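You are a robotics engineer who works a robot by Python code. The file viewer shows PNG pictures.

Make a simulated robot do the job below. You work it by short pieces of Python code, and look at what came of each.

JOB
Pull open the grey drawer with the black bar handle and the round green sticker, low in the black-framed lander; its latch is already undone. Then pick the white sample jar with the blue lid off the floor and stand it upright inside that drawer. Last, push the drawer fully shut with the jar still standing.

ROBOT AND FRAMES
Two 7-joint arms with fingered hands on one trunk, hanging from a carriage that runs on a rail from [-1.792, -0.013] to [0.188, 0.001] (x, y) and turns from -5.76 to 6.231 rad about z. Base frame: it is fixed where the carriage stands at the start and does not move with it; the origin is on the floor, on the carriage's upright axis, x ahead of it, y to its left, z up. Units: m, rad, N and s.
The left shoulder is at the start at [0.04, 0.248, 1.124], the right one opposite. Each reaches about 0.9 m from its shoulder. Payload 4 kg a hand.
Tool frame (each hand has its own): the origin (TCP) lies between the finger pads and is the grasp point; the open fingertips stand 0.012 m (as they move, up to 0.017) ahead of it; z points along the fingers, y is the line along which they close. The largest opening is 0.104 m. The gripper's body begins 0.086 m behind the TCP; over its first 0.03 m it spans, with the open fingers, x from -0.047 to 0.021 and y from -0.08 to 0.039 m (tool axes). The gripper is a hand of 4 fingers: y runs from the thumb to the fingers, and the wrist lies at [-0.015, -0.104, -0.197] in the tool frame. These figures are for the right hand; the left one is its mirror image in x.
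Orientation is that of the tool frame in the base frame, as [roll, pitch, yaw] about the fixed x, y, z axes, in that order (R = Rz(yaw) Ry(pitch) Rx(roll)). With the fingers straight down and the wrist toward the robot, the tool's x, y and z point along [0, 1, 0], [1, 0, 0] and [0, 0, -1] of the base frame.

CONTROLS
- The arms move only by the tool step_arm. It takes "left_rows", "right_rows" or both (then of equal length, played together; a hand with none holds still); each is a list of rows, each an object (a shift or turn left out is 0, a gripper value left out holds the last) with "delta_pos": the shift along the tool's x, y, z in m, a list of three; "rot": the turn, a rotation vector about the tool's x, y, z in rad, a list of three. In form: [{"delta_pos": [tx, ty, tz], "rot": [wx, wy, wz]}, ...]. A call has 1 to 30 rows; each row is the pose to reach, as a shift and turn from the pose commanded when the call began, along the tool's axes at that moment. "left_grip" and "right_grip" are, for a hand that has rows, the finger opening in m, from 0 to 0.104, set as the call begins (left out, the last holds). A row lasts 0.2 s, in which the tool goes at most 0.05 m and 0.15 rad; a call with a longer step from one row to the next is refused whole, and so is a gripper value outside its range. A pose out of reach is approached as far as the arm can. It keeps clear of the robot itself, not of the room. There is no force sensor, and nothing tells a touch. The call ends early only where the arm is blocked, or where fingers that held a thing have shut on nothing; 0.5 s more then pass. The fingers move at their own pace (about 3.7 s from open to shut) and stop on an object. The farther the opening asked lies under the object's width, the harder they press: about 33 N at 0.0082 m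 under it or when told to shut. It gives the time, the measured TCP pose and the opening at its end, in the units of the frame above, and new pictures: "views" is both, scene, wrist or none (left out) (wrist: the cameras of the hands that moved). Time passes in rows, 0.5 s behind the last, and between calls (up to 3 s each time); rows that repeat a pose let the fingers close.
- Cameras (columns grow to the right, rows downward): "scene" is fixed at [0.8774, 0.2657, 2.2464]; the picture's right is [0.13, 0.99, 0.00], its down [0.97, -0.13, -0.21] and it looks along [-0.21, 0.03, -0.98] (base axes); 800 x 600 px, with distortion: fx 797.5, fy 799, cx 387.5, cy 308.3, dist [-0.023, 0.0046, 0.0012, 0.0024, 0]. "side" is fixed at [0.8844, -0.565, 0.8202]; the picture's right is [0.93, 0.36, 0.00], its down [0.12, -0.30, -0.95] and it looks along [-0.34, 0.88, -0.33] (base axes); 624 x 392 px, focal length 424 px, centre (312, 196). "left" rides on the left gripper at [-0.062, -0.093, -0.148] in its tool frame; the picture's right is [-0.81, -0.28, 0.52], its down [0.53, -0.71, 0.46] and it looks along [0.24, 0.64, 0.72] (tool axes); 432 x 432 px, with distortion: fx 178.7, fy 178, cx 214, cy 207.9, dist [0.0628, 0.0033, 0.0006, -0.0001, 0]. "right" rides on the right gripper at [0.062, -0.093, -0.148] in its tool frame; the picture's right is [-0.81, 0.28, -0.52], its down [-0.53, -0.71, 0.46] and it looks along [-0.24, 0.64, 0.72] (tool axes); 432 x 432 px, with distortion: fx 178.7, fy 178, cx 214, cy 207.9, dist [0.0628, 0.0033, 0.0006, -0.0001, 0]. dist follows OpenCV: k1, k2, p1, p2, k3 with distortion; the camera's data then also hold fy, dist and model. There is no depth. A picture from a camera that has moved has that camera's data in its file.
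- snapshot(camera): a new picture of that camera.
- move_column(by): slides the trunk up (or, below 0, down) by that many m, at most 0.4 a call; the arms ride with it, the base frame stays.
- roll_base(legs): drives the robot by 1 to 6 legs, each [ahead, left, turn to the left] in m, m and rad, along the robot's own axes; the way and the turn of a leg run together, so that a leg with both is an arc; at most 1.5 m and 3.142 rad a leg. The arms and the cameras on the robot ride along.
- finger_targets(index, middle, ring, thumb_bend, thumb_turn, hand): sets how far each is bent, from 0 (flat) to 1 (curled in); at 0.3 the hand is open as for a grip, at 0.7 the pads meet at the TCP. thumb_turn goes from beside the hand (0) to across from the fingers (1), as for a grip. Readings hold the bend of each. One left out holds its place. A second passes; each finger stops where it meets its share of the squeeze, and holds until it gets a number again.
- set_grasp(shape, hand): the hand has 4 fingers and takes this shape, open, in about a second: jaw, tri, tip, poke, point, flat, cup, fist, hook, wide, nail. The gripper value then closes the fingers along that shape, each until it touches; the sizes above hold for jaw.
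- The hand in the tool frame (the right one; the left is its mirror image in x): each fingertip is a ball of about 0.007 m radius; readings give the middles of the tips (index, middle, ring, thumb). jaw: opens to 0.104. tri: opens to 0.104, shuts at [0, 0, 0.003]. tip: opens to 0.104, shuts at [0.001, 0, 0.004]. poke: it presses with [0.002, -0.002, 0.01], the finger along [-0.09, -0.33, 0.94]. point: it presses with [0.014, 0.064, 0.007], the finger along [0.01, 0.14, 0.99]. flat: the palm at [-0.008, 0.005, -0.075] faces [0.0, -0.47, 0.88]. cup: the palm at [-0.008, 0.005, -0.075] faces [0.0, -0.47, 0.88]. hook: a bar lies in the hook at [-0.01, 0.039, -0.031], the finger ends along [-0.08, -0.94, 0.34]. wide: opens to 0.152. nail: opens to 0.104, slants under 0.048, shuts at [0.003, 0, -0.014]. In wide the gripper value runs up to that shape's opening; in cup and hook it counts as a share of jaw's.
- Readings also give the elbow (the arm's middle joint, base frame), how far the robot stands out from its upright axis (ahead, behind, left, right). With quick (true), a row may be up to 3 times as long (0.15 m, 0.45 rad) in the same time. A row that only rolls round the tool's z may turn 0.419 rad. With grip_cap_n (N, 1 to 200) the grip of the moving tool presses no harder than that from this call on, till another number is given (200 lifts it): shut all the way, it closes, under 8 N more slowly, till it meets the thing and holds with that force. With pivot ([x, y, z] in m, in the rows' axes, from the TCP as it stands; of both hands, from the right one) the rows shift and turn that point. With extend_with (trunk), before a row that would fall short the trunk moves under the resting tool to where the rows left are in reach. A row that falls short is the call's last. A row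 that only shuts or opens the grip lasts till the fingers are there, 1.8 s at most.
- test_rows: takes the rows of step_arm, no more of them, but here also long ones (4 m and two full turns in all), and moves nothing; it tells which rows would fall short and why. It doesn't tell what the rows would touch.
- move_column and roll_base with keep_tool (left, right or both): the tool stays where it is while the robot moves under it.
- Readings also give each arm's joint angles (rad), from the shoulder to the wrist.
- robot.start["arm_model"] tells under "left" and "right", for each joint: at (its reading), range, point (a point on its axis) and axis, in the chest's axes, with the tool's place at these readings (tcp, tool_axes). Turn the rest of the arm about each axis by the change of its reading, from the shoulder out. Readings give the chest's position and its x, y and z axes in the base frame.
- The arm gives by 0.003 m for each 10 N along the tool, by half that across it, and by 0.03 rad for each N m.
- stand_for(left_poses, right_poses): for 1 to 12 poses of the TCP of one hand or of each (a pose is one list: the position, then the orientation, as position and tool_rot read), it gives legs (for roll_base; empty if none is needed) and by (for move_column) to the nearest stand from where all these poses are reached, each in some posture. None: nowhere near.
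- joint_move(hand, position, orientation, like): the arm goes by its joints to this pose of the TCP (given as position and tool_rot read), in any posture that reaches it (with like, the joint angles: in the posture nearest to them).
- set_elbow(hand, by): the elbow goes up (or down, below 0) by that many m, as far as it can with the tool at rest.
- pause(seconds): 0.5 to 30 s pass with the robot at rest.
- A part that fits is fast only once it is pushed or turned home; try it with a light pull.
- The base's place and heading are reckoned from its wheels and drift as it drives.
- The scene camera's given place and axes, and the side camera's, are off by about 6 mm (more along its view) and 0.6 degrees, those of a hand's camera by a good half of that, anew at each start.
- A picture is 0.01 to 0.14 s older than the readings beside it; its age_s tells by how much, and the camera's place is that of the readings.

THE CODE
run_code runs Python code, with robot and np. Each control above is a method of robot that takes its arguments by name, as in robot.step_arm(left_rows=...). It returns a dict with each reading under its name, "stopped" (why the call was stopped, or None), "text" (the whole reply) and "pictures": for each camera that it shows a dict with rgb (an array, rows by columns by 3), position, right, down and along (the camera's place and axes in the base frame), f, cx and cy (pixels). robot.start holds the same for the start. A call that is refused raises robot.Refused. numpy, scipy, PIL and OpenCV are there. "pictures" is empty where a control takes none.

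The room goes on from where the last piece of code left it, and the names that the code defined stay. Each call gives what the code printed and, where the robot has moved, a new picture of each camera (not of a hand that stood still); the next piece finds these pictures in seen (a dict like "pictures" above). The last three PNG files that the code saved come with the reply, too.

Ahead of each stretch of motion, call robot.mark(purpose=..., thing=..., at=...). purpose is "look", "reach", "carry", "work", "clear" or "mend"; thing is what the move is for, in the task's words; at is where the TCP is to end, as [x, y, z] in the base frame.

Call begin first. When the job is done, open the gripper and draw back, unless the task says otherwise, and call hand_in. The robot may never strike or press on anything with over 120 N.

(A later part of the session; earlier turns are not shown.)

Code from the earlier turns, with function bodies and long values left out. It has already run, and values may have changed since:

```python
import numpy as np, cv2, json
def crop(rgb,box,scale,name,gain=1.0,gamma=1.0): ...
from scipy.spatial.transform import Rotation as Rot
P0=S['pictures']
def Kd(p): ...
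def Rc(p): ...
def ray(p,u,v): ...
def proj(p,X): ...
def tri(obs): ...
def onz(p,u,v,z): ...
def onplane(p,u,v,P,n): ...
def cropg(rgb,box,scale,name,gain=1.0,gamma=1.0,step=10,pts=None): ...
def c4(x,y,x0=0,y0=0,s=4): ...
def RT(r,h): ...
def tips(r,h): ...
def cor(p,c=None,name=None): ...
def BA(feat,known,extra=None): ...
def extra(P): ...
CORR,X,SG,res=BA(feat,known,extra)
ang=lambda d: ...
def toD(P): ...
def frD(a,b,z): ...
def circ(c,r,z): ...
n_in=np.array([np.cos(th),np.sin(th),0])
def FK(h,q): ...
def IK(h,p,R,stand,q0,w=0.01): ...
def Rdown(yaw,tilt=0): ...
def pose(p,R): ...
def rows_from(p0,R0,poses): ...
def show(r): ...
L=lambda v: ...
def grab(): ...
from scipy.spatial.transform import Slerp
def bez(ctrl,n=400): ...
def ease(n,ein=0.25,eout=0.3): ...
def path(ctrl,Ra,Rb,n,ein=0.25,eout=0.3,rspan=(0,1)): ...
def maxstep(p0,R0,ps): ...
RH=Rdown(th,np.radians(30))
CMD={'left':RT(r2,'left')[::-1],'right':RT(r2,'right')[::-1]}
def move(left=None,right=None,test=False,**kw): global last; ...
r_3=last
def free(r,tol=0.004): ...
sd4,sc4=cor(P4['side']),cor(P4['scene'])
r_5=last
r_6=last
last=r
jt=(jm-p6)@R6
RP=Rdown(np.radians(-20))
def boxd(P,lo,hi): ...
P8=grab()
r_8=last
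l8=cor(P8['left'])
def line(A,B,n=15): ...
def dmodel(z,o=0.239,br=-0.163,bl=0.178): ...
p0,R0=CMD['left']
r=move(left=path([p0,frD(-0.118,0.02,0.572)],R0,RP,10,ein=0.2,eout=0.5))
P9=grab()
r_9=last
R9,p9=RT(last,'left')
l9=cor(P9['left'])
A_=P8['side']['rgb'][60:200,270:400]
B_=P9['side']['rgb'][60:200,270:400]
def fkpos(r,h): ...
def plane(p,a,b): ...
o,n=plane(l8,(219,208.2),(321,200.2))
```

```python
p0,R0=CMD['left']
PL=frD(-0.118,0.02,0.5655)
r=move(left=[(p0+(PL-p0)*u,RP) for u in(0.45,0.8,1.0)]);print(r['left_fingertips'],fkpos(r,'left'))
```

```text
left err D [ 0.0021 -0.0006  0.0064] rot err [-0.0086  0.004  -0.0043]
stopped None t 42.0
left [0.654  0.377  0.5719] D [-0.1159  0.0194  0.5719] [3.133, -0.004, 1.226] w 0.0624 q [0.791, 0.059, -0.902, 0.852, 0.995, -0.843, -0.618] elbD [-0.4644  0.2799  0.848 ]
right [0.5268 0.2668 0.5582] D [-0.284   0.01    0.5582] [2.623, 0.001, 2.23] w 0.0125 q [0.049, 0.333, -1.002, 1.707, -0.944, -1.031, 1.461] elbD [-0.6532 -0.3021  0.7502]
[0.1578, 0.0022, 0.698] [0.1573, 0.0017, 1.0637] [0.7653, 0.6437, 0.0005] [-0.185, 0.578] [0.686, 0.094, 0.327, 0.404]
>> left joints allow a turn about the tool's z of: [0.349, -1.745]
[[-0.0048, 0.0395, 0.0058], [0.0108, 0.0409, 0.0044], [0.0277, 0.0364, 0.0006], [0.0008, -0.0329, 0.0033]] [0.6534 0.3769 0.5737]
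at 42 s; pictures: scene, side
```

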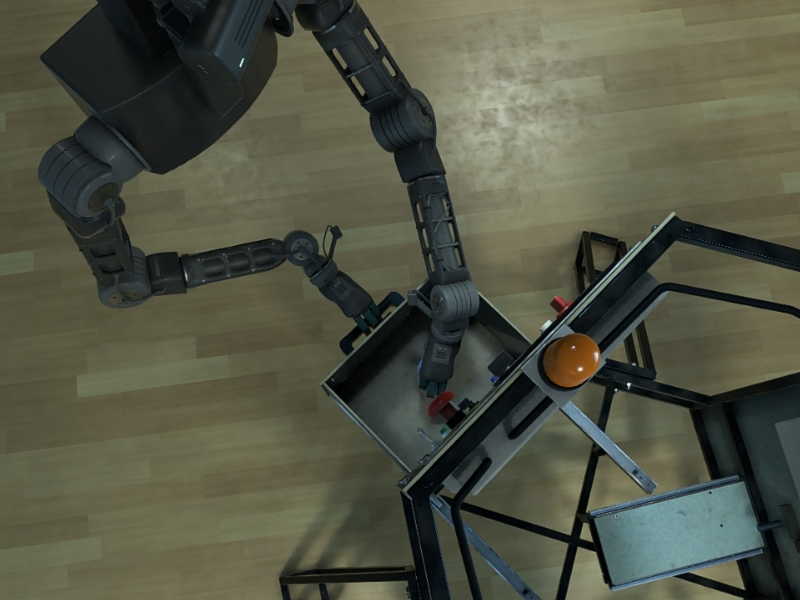

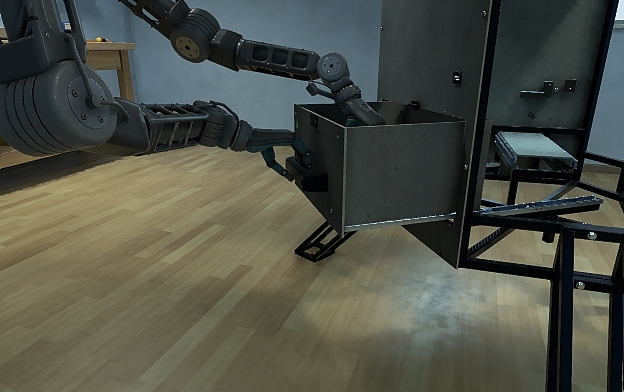

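```python
LE=frD(-0.31,0.25,0.78)
robot.mark(purpose='clear',thing='white sample jar with the blue lid',at=L(LE))
PR=frD(-0.1175,0.02,0.570)
r=move(left=[(PR,RP)],left_grip=0.092);print(r['left_fingertips'])
s=robot.snapshot(camera='left');pl=dict(s['pictures']['left'],name='left')
R10,p10=RT(r,'left')
JD=(jt[:40].mean(0)@R9.T+p9)
jm=np.vstack([circ(JD,0.032,0.604),circ(JD,0.032,0.586),circ(JD,0.034,0.502)])
cropg(pl['rgb'],(160,175,290,325),6,'a.png',1.8,0.6,pts=proj(cor(pl),jm))
```

```text
left err D [-0.0004  0.0017  0.0002] rot err [-0.0056  0.     -0.0033]
stopped None t 42.7
left [0.651  0.3776 0.5702] D [-0.1179  0.0217  0.5702] [3.136, 0.0, 1.225] w 0.0778 q [0.787, 0.061, -0.902, 0.853, 0.995, -0.846, -0.616] elbD [-0.4656  0.2814  0.8441]
right [0.5269 0.2667 0.5583] D [-0.2839  0.0099  0.5583] [2.623, 0.001, 2.23] w 0.0125 q [0.049, 0.333, -1.002, 1.709, -0.944, -1.033, 1.459] elbD [-0.6532 -0.3021  0.7502]
[0.1579, 0.0022, 0.698] [0.1573, 0.0015, 1.0634] [0.7653, 0.6436, 0.0004] [-0.185, 0.578] [0.686, 0.094, 0.328, 0.404]
>> left joints allow a turn about the tool's z of: [0.349, -1.745]
[[-0.0054, 0.0469, 0.0062], [0.011, 0.0461, 0.004], [0.0277, 0.0432, 0.0008], [-0.0002, -0.04, 0.0034]]
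at 43 s; pictures: scene, left, side, a.png
```

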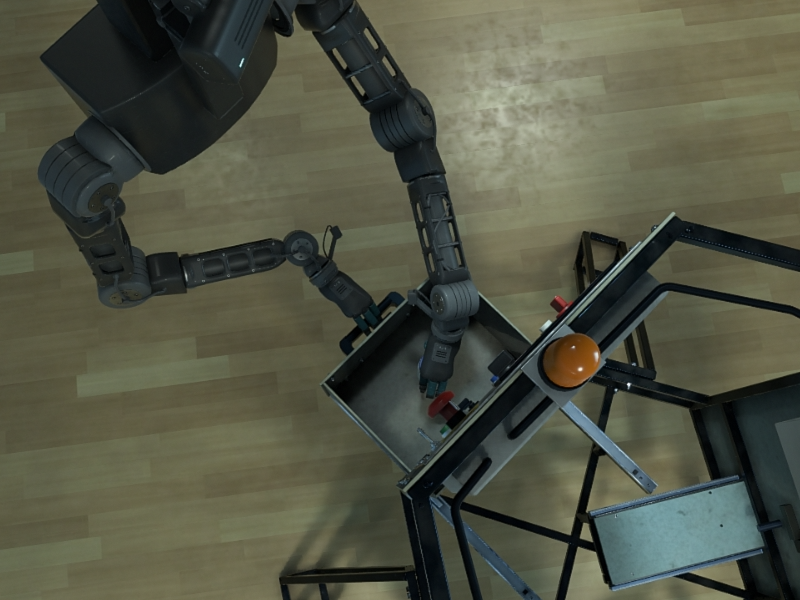

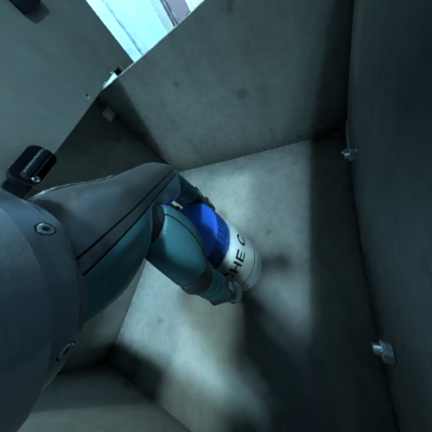

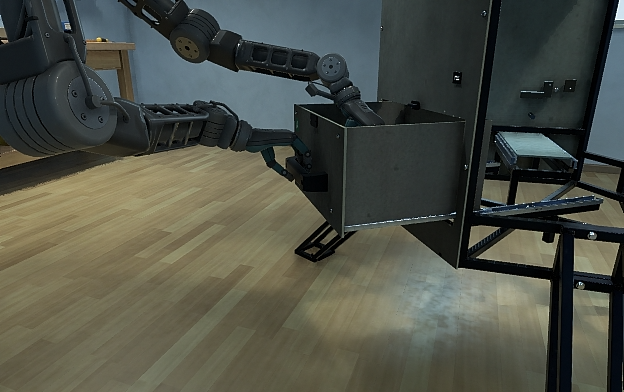

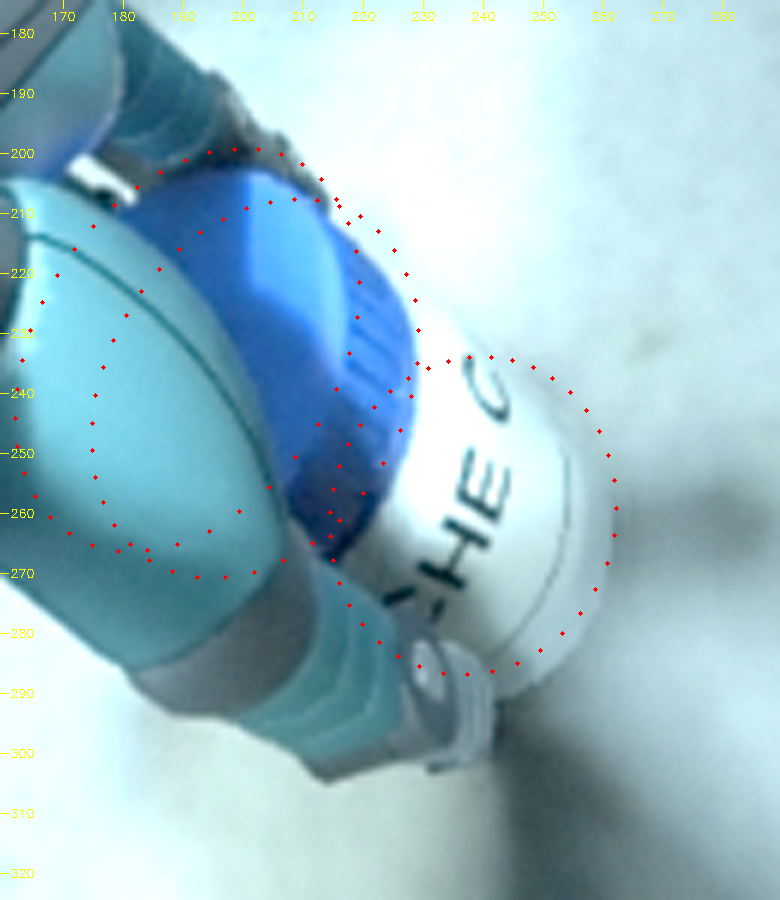

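```python
p0,R0=CMD['left']
off=-0.002*RP[:,1]
ps=path([p0,p0+off+[0,0,0.03],p0+off+[0,0,0.09],frD(-0.12,0.025,0.74),frD(-0.18,0.10,0.785),LE],R0,RP,17,ein=0.45,eout=0.25)
print(maxstep(p0,R0,ps))
for p,R in ps: print(toD(p))
t=move(left=ps,test=True);print(t['text'])
if 'every row is in reach' in t['text']:
    r=move(left=ps,left_grip=0.096)
```

```text
(np.float64(0.036647012699351965), 1.6860763331328623e-16)
[-0.1177  0.0204  0.5768]
[-0.118   0.0208  0.5883]
[-0.1183  0.0213  0.6047]
[-0.1186  0.0217  0.6259]
[-0.1188  0.0221  0.6518]
[-0.1194  0.0233  0.6825]
[-0.1251  0.0308  0.7166]
[-0.1394  0.049   0.7446]
[-0.1597  0.074   0.7618]
[-0.1824  0.1012  0.771 ]
[-0.2058  0.1289  0.7761]
[-0.2296  0.1567  0.779 ]
[-0.2534  0.1845  0.7803]
[-0.276   0.2107  0.7807]
[-0.293   0.2303  0.7805]
[-0.3043  0.2434  0.7802]
[-0.31  0.25  0.78]
every row is in reach
left fingertips at the last pose, as now bent (base frame): [[0.404, 0.421, 0.775], [0.411, 0.435, 0.776], [0.414, 0.452, 0.78], [0.312, 0.459, 0.776]]
left err D [-0.0015  0.0034  0.0001] rot err [-0.0066  0.003  -0.0033]
stopped None t 46.7
left [0.3562 0.4425 0.7801] D [-0.3115  0.2534  0.7801] [3.135, -0.003, 1.225] w 0.0955 q [0.387, 1.087, -0.497, 2.169, 1.346, -1.138, -0.298] elbD [-0.6342  0.5623  0.9223]
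right [0.5271 0.2664 0.5583] D [-0.284   0.0095  0.5583] [2.625, 0.002, 2.234] w 0.0127 q [0.051, 0.335, -1.002, 1.712, -0.941, -1.031, 1.456] elbD [-0.6532 -0.305   0.7476]
[0.1579, 0.0022, 0.698] [0.1575, 0.0014, 1.0618] [0.7653, 0.6436, 0.0003] [-0.185, 0.578] [0.503, 0.094, 0.611, 0.405]
>> left joints allow a turn about the tool's z of: [3.142, -2.793]
at 47 s; pictures: scene, left, side
```

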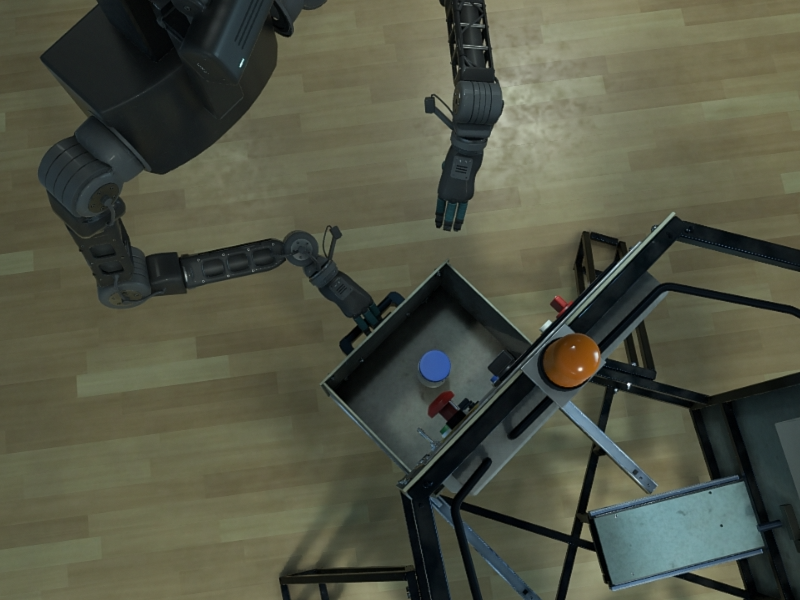

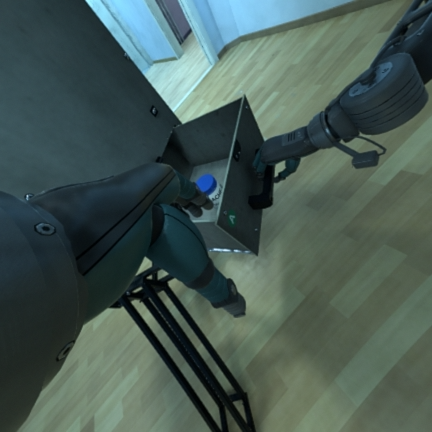

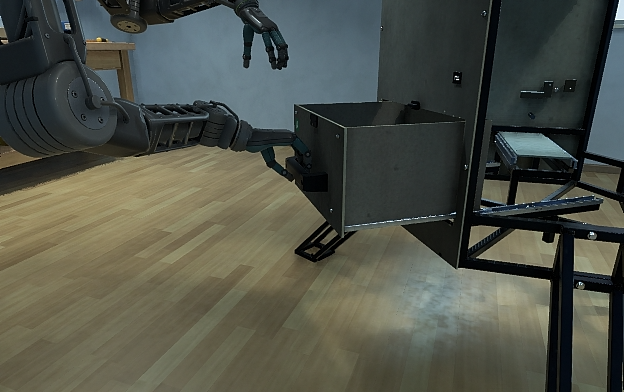

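```python
P11=grab();r_11=last
Rm,pm=RT(last,'right')
Rmid=Slerp([0,1],Rot.from_matrix([RH,Rm]))(0.5).as_matrix()
p0=frD(-0.2825,0.008,0.559);CMD['right']=(p0,Rmid)
GE=p0+0.243*n_in
ps=path([p0,GE],Rmid,Rmid,20,ein=0.25,eout=0.4);print(maxstep(p0,Rmid,ps))
t=move(right=ps,test=True);print(t['text'])
if 'every row is in reach' in t['text']:
    robot.mark(purpose='work',thing='grey drawer, pushed fully shut',at=L(GE))
    r=move(right=ps);print(r['right_fingertips'],toD(fkpos(r,'right')),toD(fkpos(r_3,'right')))
```

```text
(np.float64(0.016218922075755086), 1.9764591938810662e-16)
every row is in reach
right fingertips at the last pose, as now bent (base frame): [[0.729, 0.426, 0.563], [0.738, 0.415, 0.563], [0.749, 0.4, 0.567], [0.711, 0.406, 0.549]]
right err D [-0.005   0.0008 -0.0005] rot err [ 0.0095  0.0005 -0.005 ]
stopped None t 51.0
left [0.3561 0.4415 0.7787] D [-0.3122  0.2526  0.7787] [3.136, 0.001, 1.226] w 0.0955 q [0.387, 1.084, -0.499, 2.168, 1.344, -1.138, -0.3] elbD [-0.6334  0.5614  0.9171]
right [0.717  0.4122 0.5585] D [-0.0445  0.0088  0.5585] [2.631, 0.003, 2.236] w 0.0129 q [0.569, 0.047, -0.873, 0.909, -0.775, -0.649, 1.478] elbD [-0.4976 -0.2064  0.8003]
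[0.1579, 0.0022, 0.698] [0.1569, 0.0002, 1.0633] [0.7653, 0.6436, -0.0011] [-0.185, 0.578] [0.726, 0.094, 0.611, 0.323]
>> right joints allow a turn about the tool's z of: [0.873, -1.745]
[[0.005, 0.0112, 0.0024], [-0.0086, 0.012, 0.0035], [-0.028, 0.0138, -0.0004], [0.0007, -0.0175, 0.003]] [-0.0445  0.0087  0.5583] [-0.0408  0.0095  0.5578]
at 51 s; pictures: scene, right, side
```

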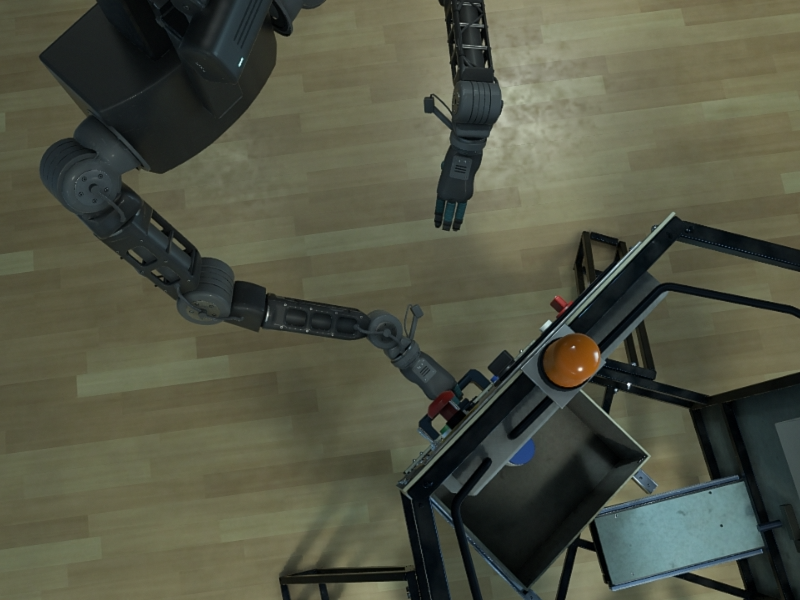

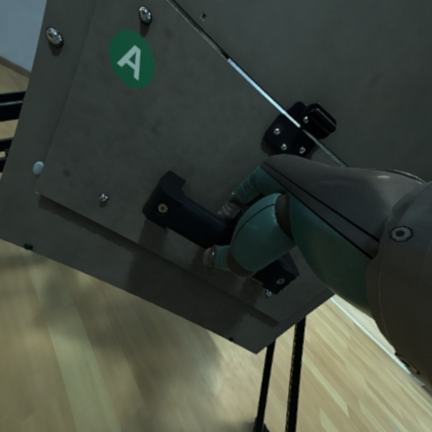

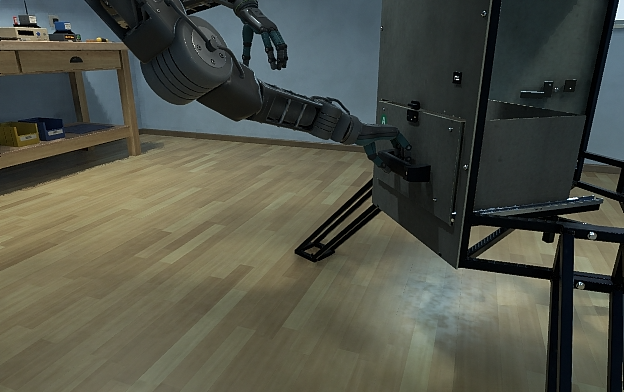

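```python
def shift(A,B,box):
    x0,y0,x1,y1=box
    g=lambda I:cv2.GaussianBlur(cv2.cvtColor(I,cv2.COLOR_RGB2GRAY).astype(np.float32),(0,0),0.7)
    m=8;k=10
    Tm=cv2.resize(g(A)[y0:y1,x0:x1],None,fx=k,fy=k,interpolation=cv2.INTER_CUBIC)
    I=cv2.resize(g(B)[y0-m:y1+m,x0-m:x1+m],None,fx=k,fy=k,interpolation=cv2.INTER_CUBIC)
    R=cv2.matchTemplate(I,Tm,cv2.TM_CCOEFF_NORMED);_,mx,_,loc=cv2.minMaxLoc(R)
    return np.array(loc)/k-m,mx
def opening(Pn):
    for cam,box,Xp in[('side',(402,160,438,185),X['screwR']),('side',(380,112,393,130),frD(0,0.14,0.64)),('scene',(632,442,656,466),frD(0.316,0.18,0.687)),('scene',(466,366,484,384),X['screwL']),('side',(448,66,466,88),X['usb'])]:
        s_,mx=shift(P0[cam]['rgb'],Pn[cam]['rgb'],box)
        c=cor(P0[cam]);d=(proj(c,Xp-0.001*n_in)-proj(c,Xp))[0]
        print(cam,box,s_,round(mx,2),'open mm %.1f'%(s_@d/(d@d)))
P12=grab();opening(P12)
```

```text
side (402, 160, 438, 185) [-2.2  0.2] 0.84 open mm 5.4
side (380, 112, 393, 130) [-1.9  0.1] 0.9 open mm 5.5
scene (632, 442, 656, 466) [-2.1 -2. ] 0.99 open mm 5.4
scene (466, 366, 484, 384) [-2.2 -1.9] 0.99 open mm 6.1
side (448, 66, 466, 88) [0. 0.] 1.0 open mm 0.0
at 51 s; pictures: none, as the robot has not moved
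```

```python
p0,R0=CMD['right']
r=move(right=[(p0+0.009*n_in*u,R0) for u in(0.3,0.6,0.85,1.0)],views='both');print(r['right_fingertips'],toD(fkpos(r,'right')))
Pn={k:robot.snapshot(camera=k)['pictures'][k] for k in('side','scene')};opening(Pn)
```

```text
right err D [-0.0071  0.0012 -0.001 ] rot err [ 0.0095  0.0005 -0.005 ]
stopped None t 52.1
left [0.3557 0.4403 0.7806] D [-0.3132  0.2519  0.7806] [3.136, 0.001, 1.226] w 0.0955 q [0.386, 1.084, -0.499, 2.168, 1.344, -1.138, -0.3] elbD [-0.6334  0.5614  0.9171]
right [0.7222 0.4168 0.558 ] D [-0.0376  0.0092  0.558 ] [2.631, 0.003, 2.236] w 0.0131 q [0.592, 0.031, -0.867, 0.862, -0.784, -0.63, 1.491] elbD [-0.4921 -0.2001  0.8081]
[0.1578, 0.0022, 0.698] [0.1553, -0.0008, 1.063] [0.7654, 0.6436, -0.0021] [-0.185, 0.578] [0.733, 0.094, 0.611, 0.319]
>> right joints allow a turn about the tool's z of: [0.698, -1.745]
[[0.0061, 0.0106, 0.0033], [-0.0105, 0.0114, 0.0027], [-0.0269, 0.0132, -0.0001], [0.0019, -0.018, 0.0034]] [-0.0384  0.0076  0.5578]
side (402, 160, 438, 185) [0.  0.1] 0.87 open mm 0.0
side (380, 112, 393, 130) [0. 0.] 0.9 open mm 0.0
scene (632, 442, 656, 466) [0. 0.] 1.0 open mm 0.0
scene (466, 366, 484, 384) [-0.2  0. ] 0.99 open mm 0.3
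side (448, 66, 466, 88) [0. 0.] 1.0 open mm 0.0
at 52 s; pictures: scene, right, side
```

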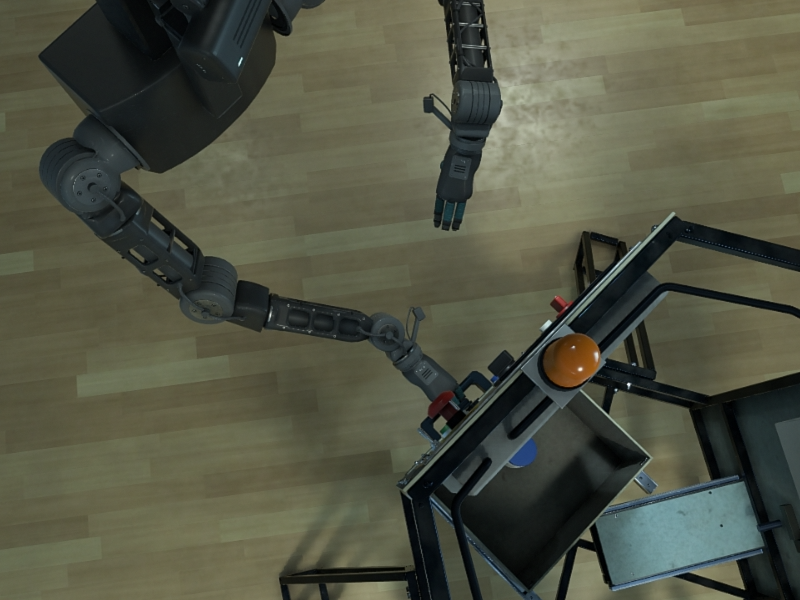

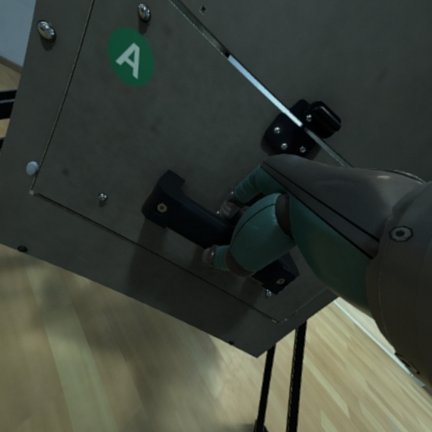

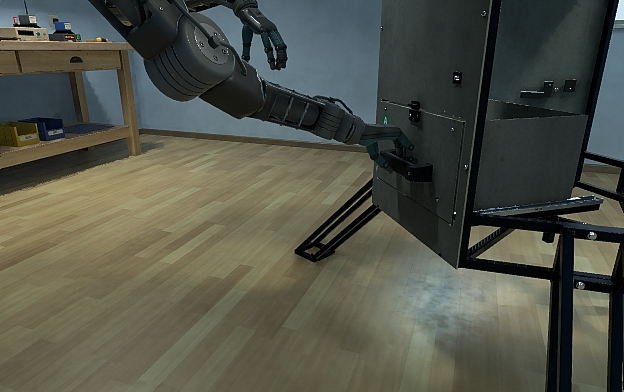

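```python
RE=frD(-0.22,0.0,0.66)
robot.mark(purpose='clear',thing='black bar handle of the grey drawer',at=L(RE))
p0,R0=CMD['right']
r=move(right=[(p0-0.009*n_in*u,R0) for u in(0.25,0.45,0.6,0.8,1.0)],right_grip=0.038)
print(r['right_fingertips'],toD(tips(r,'right')),toD(fkpos(r,'right')))
Pn={k:robot.snapshot(camera=k)['pictures'][k] for k in('side','scene')};opening(Pn)
cropg(Pn['side']['rgb'],(350,95,450,190),9,'a.png',2.0,0.55)
```

```text
right err D [-0.0003 -0.0003  0.0003] rot err [-0.0075 -0.0012  0.0021]
stopped None t 54.1
left [0.3566 0.4412 0.7801] D [-0.312   0.2521  0.7801] [3.136, -0.001, 1.226] w 0.0955 q [0.386, 1.084, -0.499, 2.168, 1.344, -1.138, -0.3] elbD [-0.6334  0.5614  0.9171]
right [0.7214 0.4143 0.5593] D [-0.0398  0.0077  0.5593] [2.614, 0.001, 2.229] w 0.0375 q [0.571, 0.04, -0.867, 0.894, -0.806, -0.646, 1.506] elbD [-0.4957 -0.2015  0.8002]
[0.1578, 0.0022, 0.698] [0.1588, 0.0014, 1.0625] [0.7653, 0.6437, 0.0] [-0.185, 0.578] [0.738, 0.094, 0.611, 0.321]
>> right joints allow a turn about the tool's z of: [0.873, -1.745]
[[0.0061, 0.026, 0.0039], [-0.0108, 0.0261, 0.004], [-0.0271, 0.0265, -0.0005], [-0.0009, -0.0273, 0.0028]] [[-0.0154  0.0138  0.569 ]
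 [-0.0152 -0.0031  0.569 ]
 [-0.0171 -0.0194  0.5731]
 [-0.062   0.0068  0.5431]] [-0.039   0.0075  0.559 ]
side (402, 160, 438, 185) [0.  0.1] 0.84 open mm 0.0
side (380, 112, 393, 130) [0. 0.] 0.88 open mm 0.0
scene (632, 442, 656, 466) [0. 0.] 1.0 open mm 0.0
scene (466, 366, 484, 384) [-0.2  0. ] 0.99 open mm 0.3
side (448, 66, 466, 88) [0. 0.] 1.0 open mm 0.0
at 54 s; pictures: scene, right, side, a.png
```

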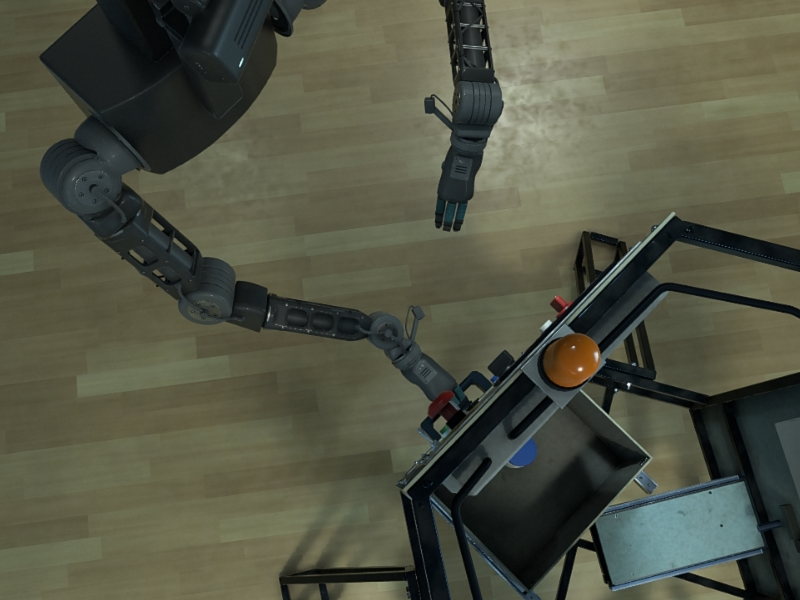

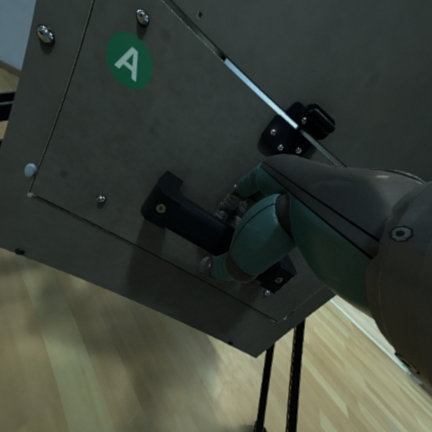

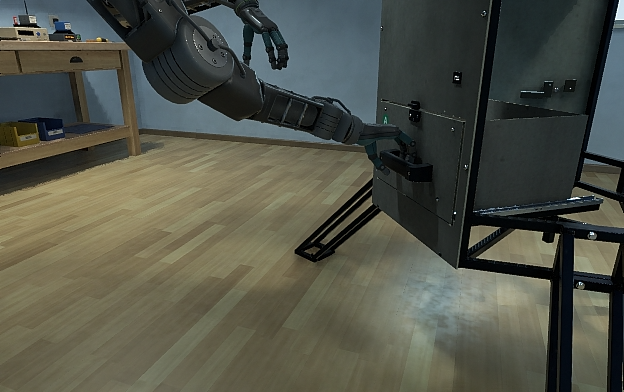

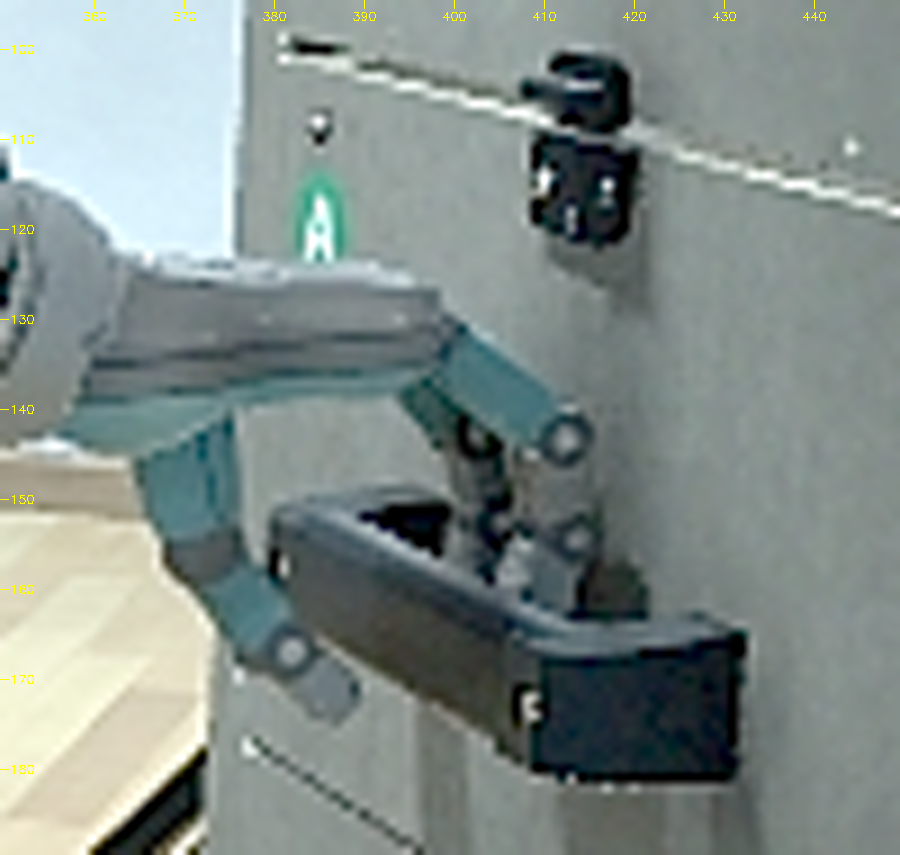

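```python
p0,R0=CMD['right']
M=frD(-0.08,0.008,0.617)
ps=path([p0,frD(-0.0415,0.008,0.575),frD(-0.043,0.008,0.595),frD(-0.055,0.008,0.608),M],R0,R0,6,ein=0.3,eout=0)
for p,R in ps: print(toD(p))
r=move(right=ps)
if r['stopped'] is None:
    r=move(right=path([M,RE],R0,R0,9,ein=0,eout=0.5),right_grip=0.104)
Pn={k:dict(robot.snapshot(camera=k)['pictures'][k],name=k) for k in('side','scene')};opening(Pn)
J11=onz(cor(P11['scene']),435,365.5,0.603);print(toD(J11))
Jn=J11+0.2395*n_in
jm=np.vstack([circ(Jn,0.032,0.603),circ(Jn,0.034,0.501)])
cropg(Pn['scene']['rgb'],(485,420,560,490),10,'a.png',1.8,0.6,pts=proj(cor(Pn['scene']),jm))
```

```text
[-0.0402  0.008   0.5648]
[-0.042   0.008   0.5785]
[-0.0454  0.008   0.5927]
[-0.0539  0.008   0.6042]
[-0.0665  0.008   0.6116]
[-0.08   0.008  0.617]
right err D [-0.001   0.0001  0.0022] rot err [-0.0075 -0.0012  0.0021]
stopped None t 55.8
left [0.3566 0.4413 0.7801] D [-0.3119  0.2522  0.7801] [3.136, -0.001, 1.226] w 0.0955 q [0.387, 1.084, -0.499, 2.168, 1.344, -1.14, -0.3] elbD [-0.6334  0.5614  0.9171]
right [0.6886 0.3894 0.6192] D [-0.081   0.0081  0.6192] [2.614, 0.001, 2.229] w 0.0375 q [0.464, 0.178, -0.869, 1.321, -0.618, -0.846, 1.271] elbD [-0.5222 -0.2465  0.7843]
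[0.1578, 0.0021, 0.698] [0.1569, 0.0021, 1.0621] [0.7653, 0.6437, 0.0] [-0.185, 0.578] [0.697, 0.094, 0.611, 0.363]
>> right joints allow a turn about the tool's z of: [1.047, -1.571]
right err D [-0.0003  0.0006  0.0004] rot err [-0.0075 -0.0012  0.0021]
stopped None t 58.0
left [0.3565 0.4412 0.7801] D [-0.3121  0.2522  0.7801] [3.136, -0.001, 1.226] w 0.0955 q [0.387, 1.084, -0.499, 2.168, 1.344, -1.14, -0.3] elbD [-0.6334  0.5614  0.9171]
right [0.5829 0.2983 0.6604] D [-0.2203  0.0006  0.6604] [2.614, 0.001, 2.229] w 0.098 q [0.194, 0.356, -0.92, 1.883, -0.677, -1.124, 1.197] elbD [-0.6056 -0.3066  0.7602]
[0.1578, 0.0022, 0.698] [0.1567, 0.002, 1.0621] [0.7653, 0.6437, -0.0001] [-0.185, 0.578] [0.579, 0.094, 0.611, 0.412]
>> right joints allow a turn about the tool's z of: [1.047, -5.236]
side (402, 160, 438, 185) [0. 0.] 1.0 open mm 0.0
side (380, 112, 393, 130) [0. 0.] 1.0 open mm 0.0
scene (632, 442, 656, 466) [0. 0.] 1.0 open mm 0.0
scene (466, 366, 484, 384) [-0.2  0. ] 0.99 open mm 0.3
side (448, 66, 466, 88) [0. 0.] 1.0 open mm 0.0
[-0.1103  0.0269  0.603 ]
at 59 s; pictures: scene, right, side, a.png
```

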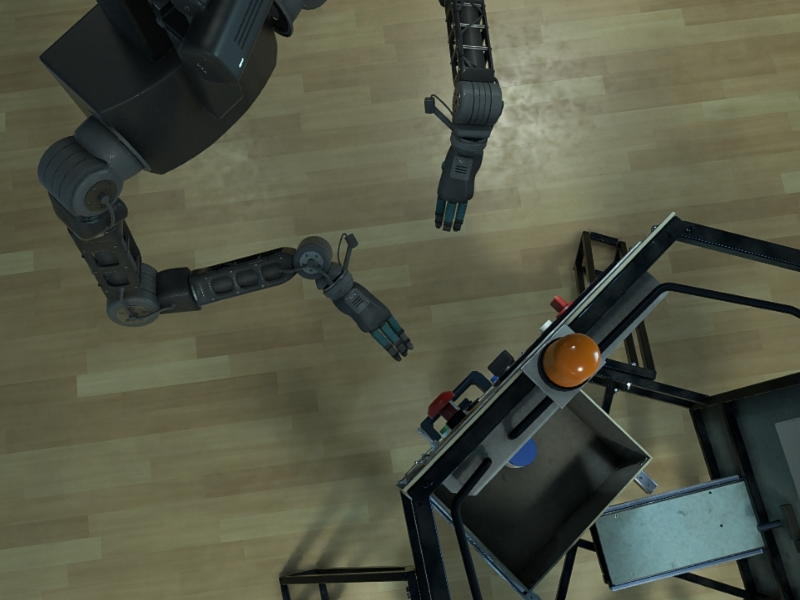

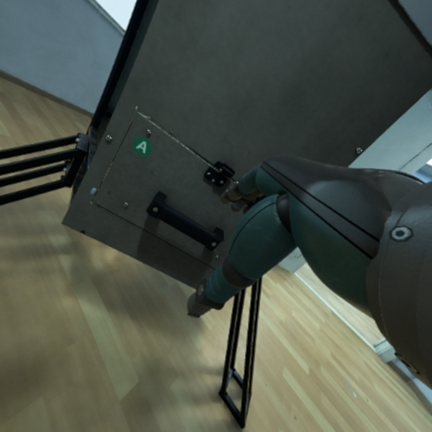

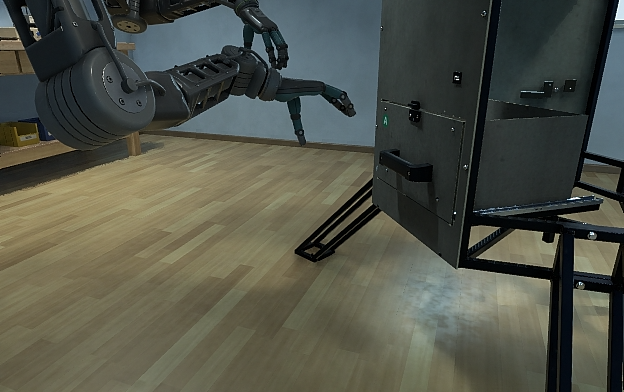

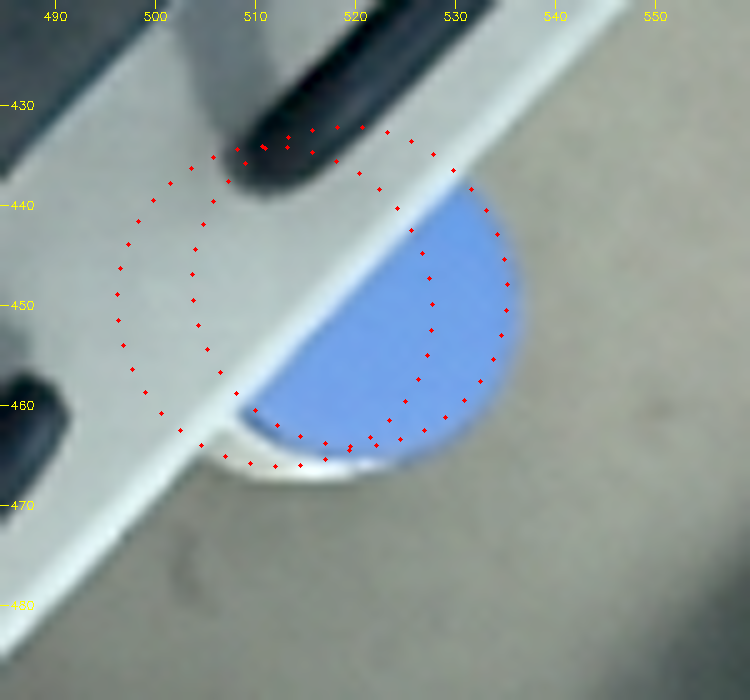

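Request:
hand_in()

```text
Handed in.
```

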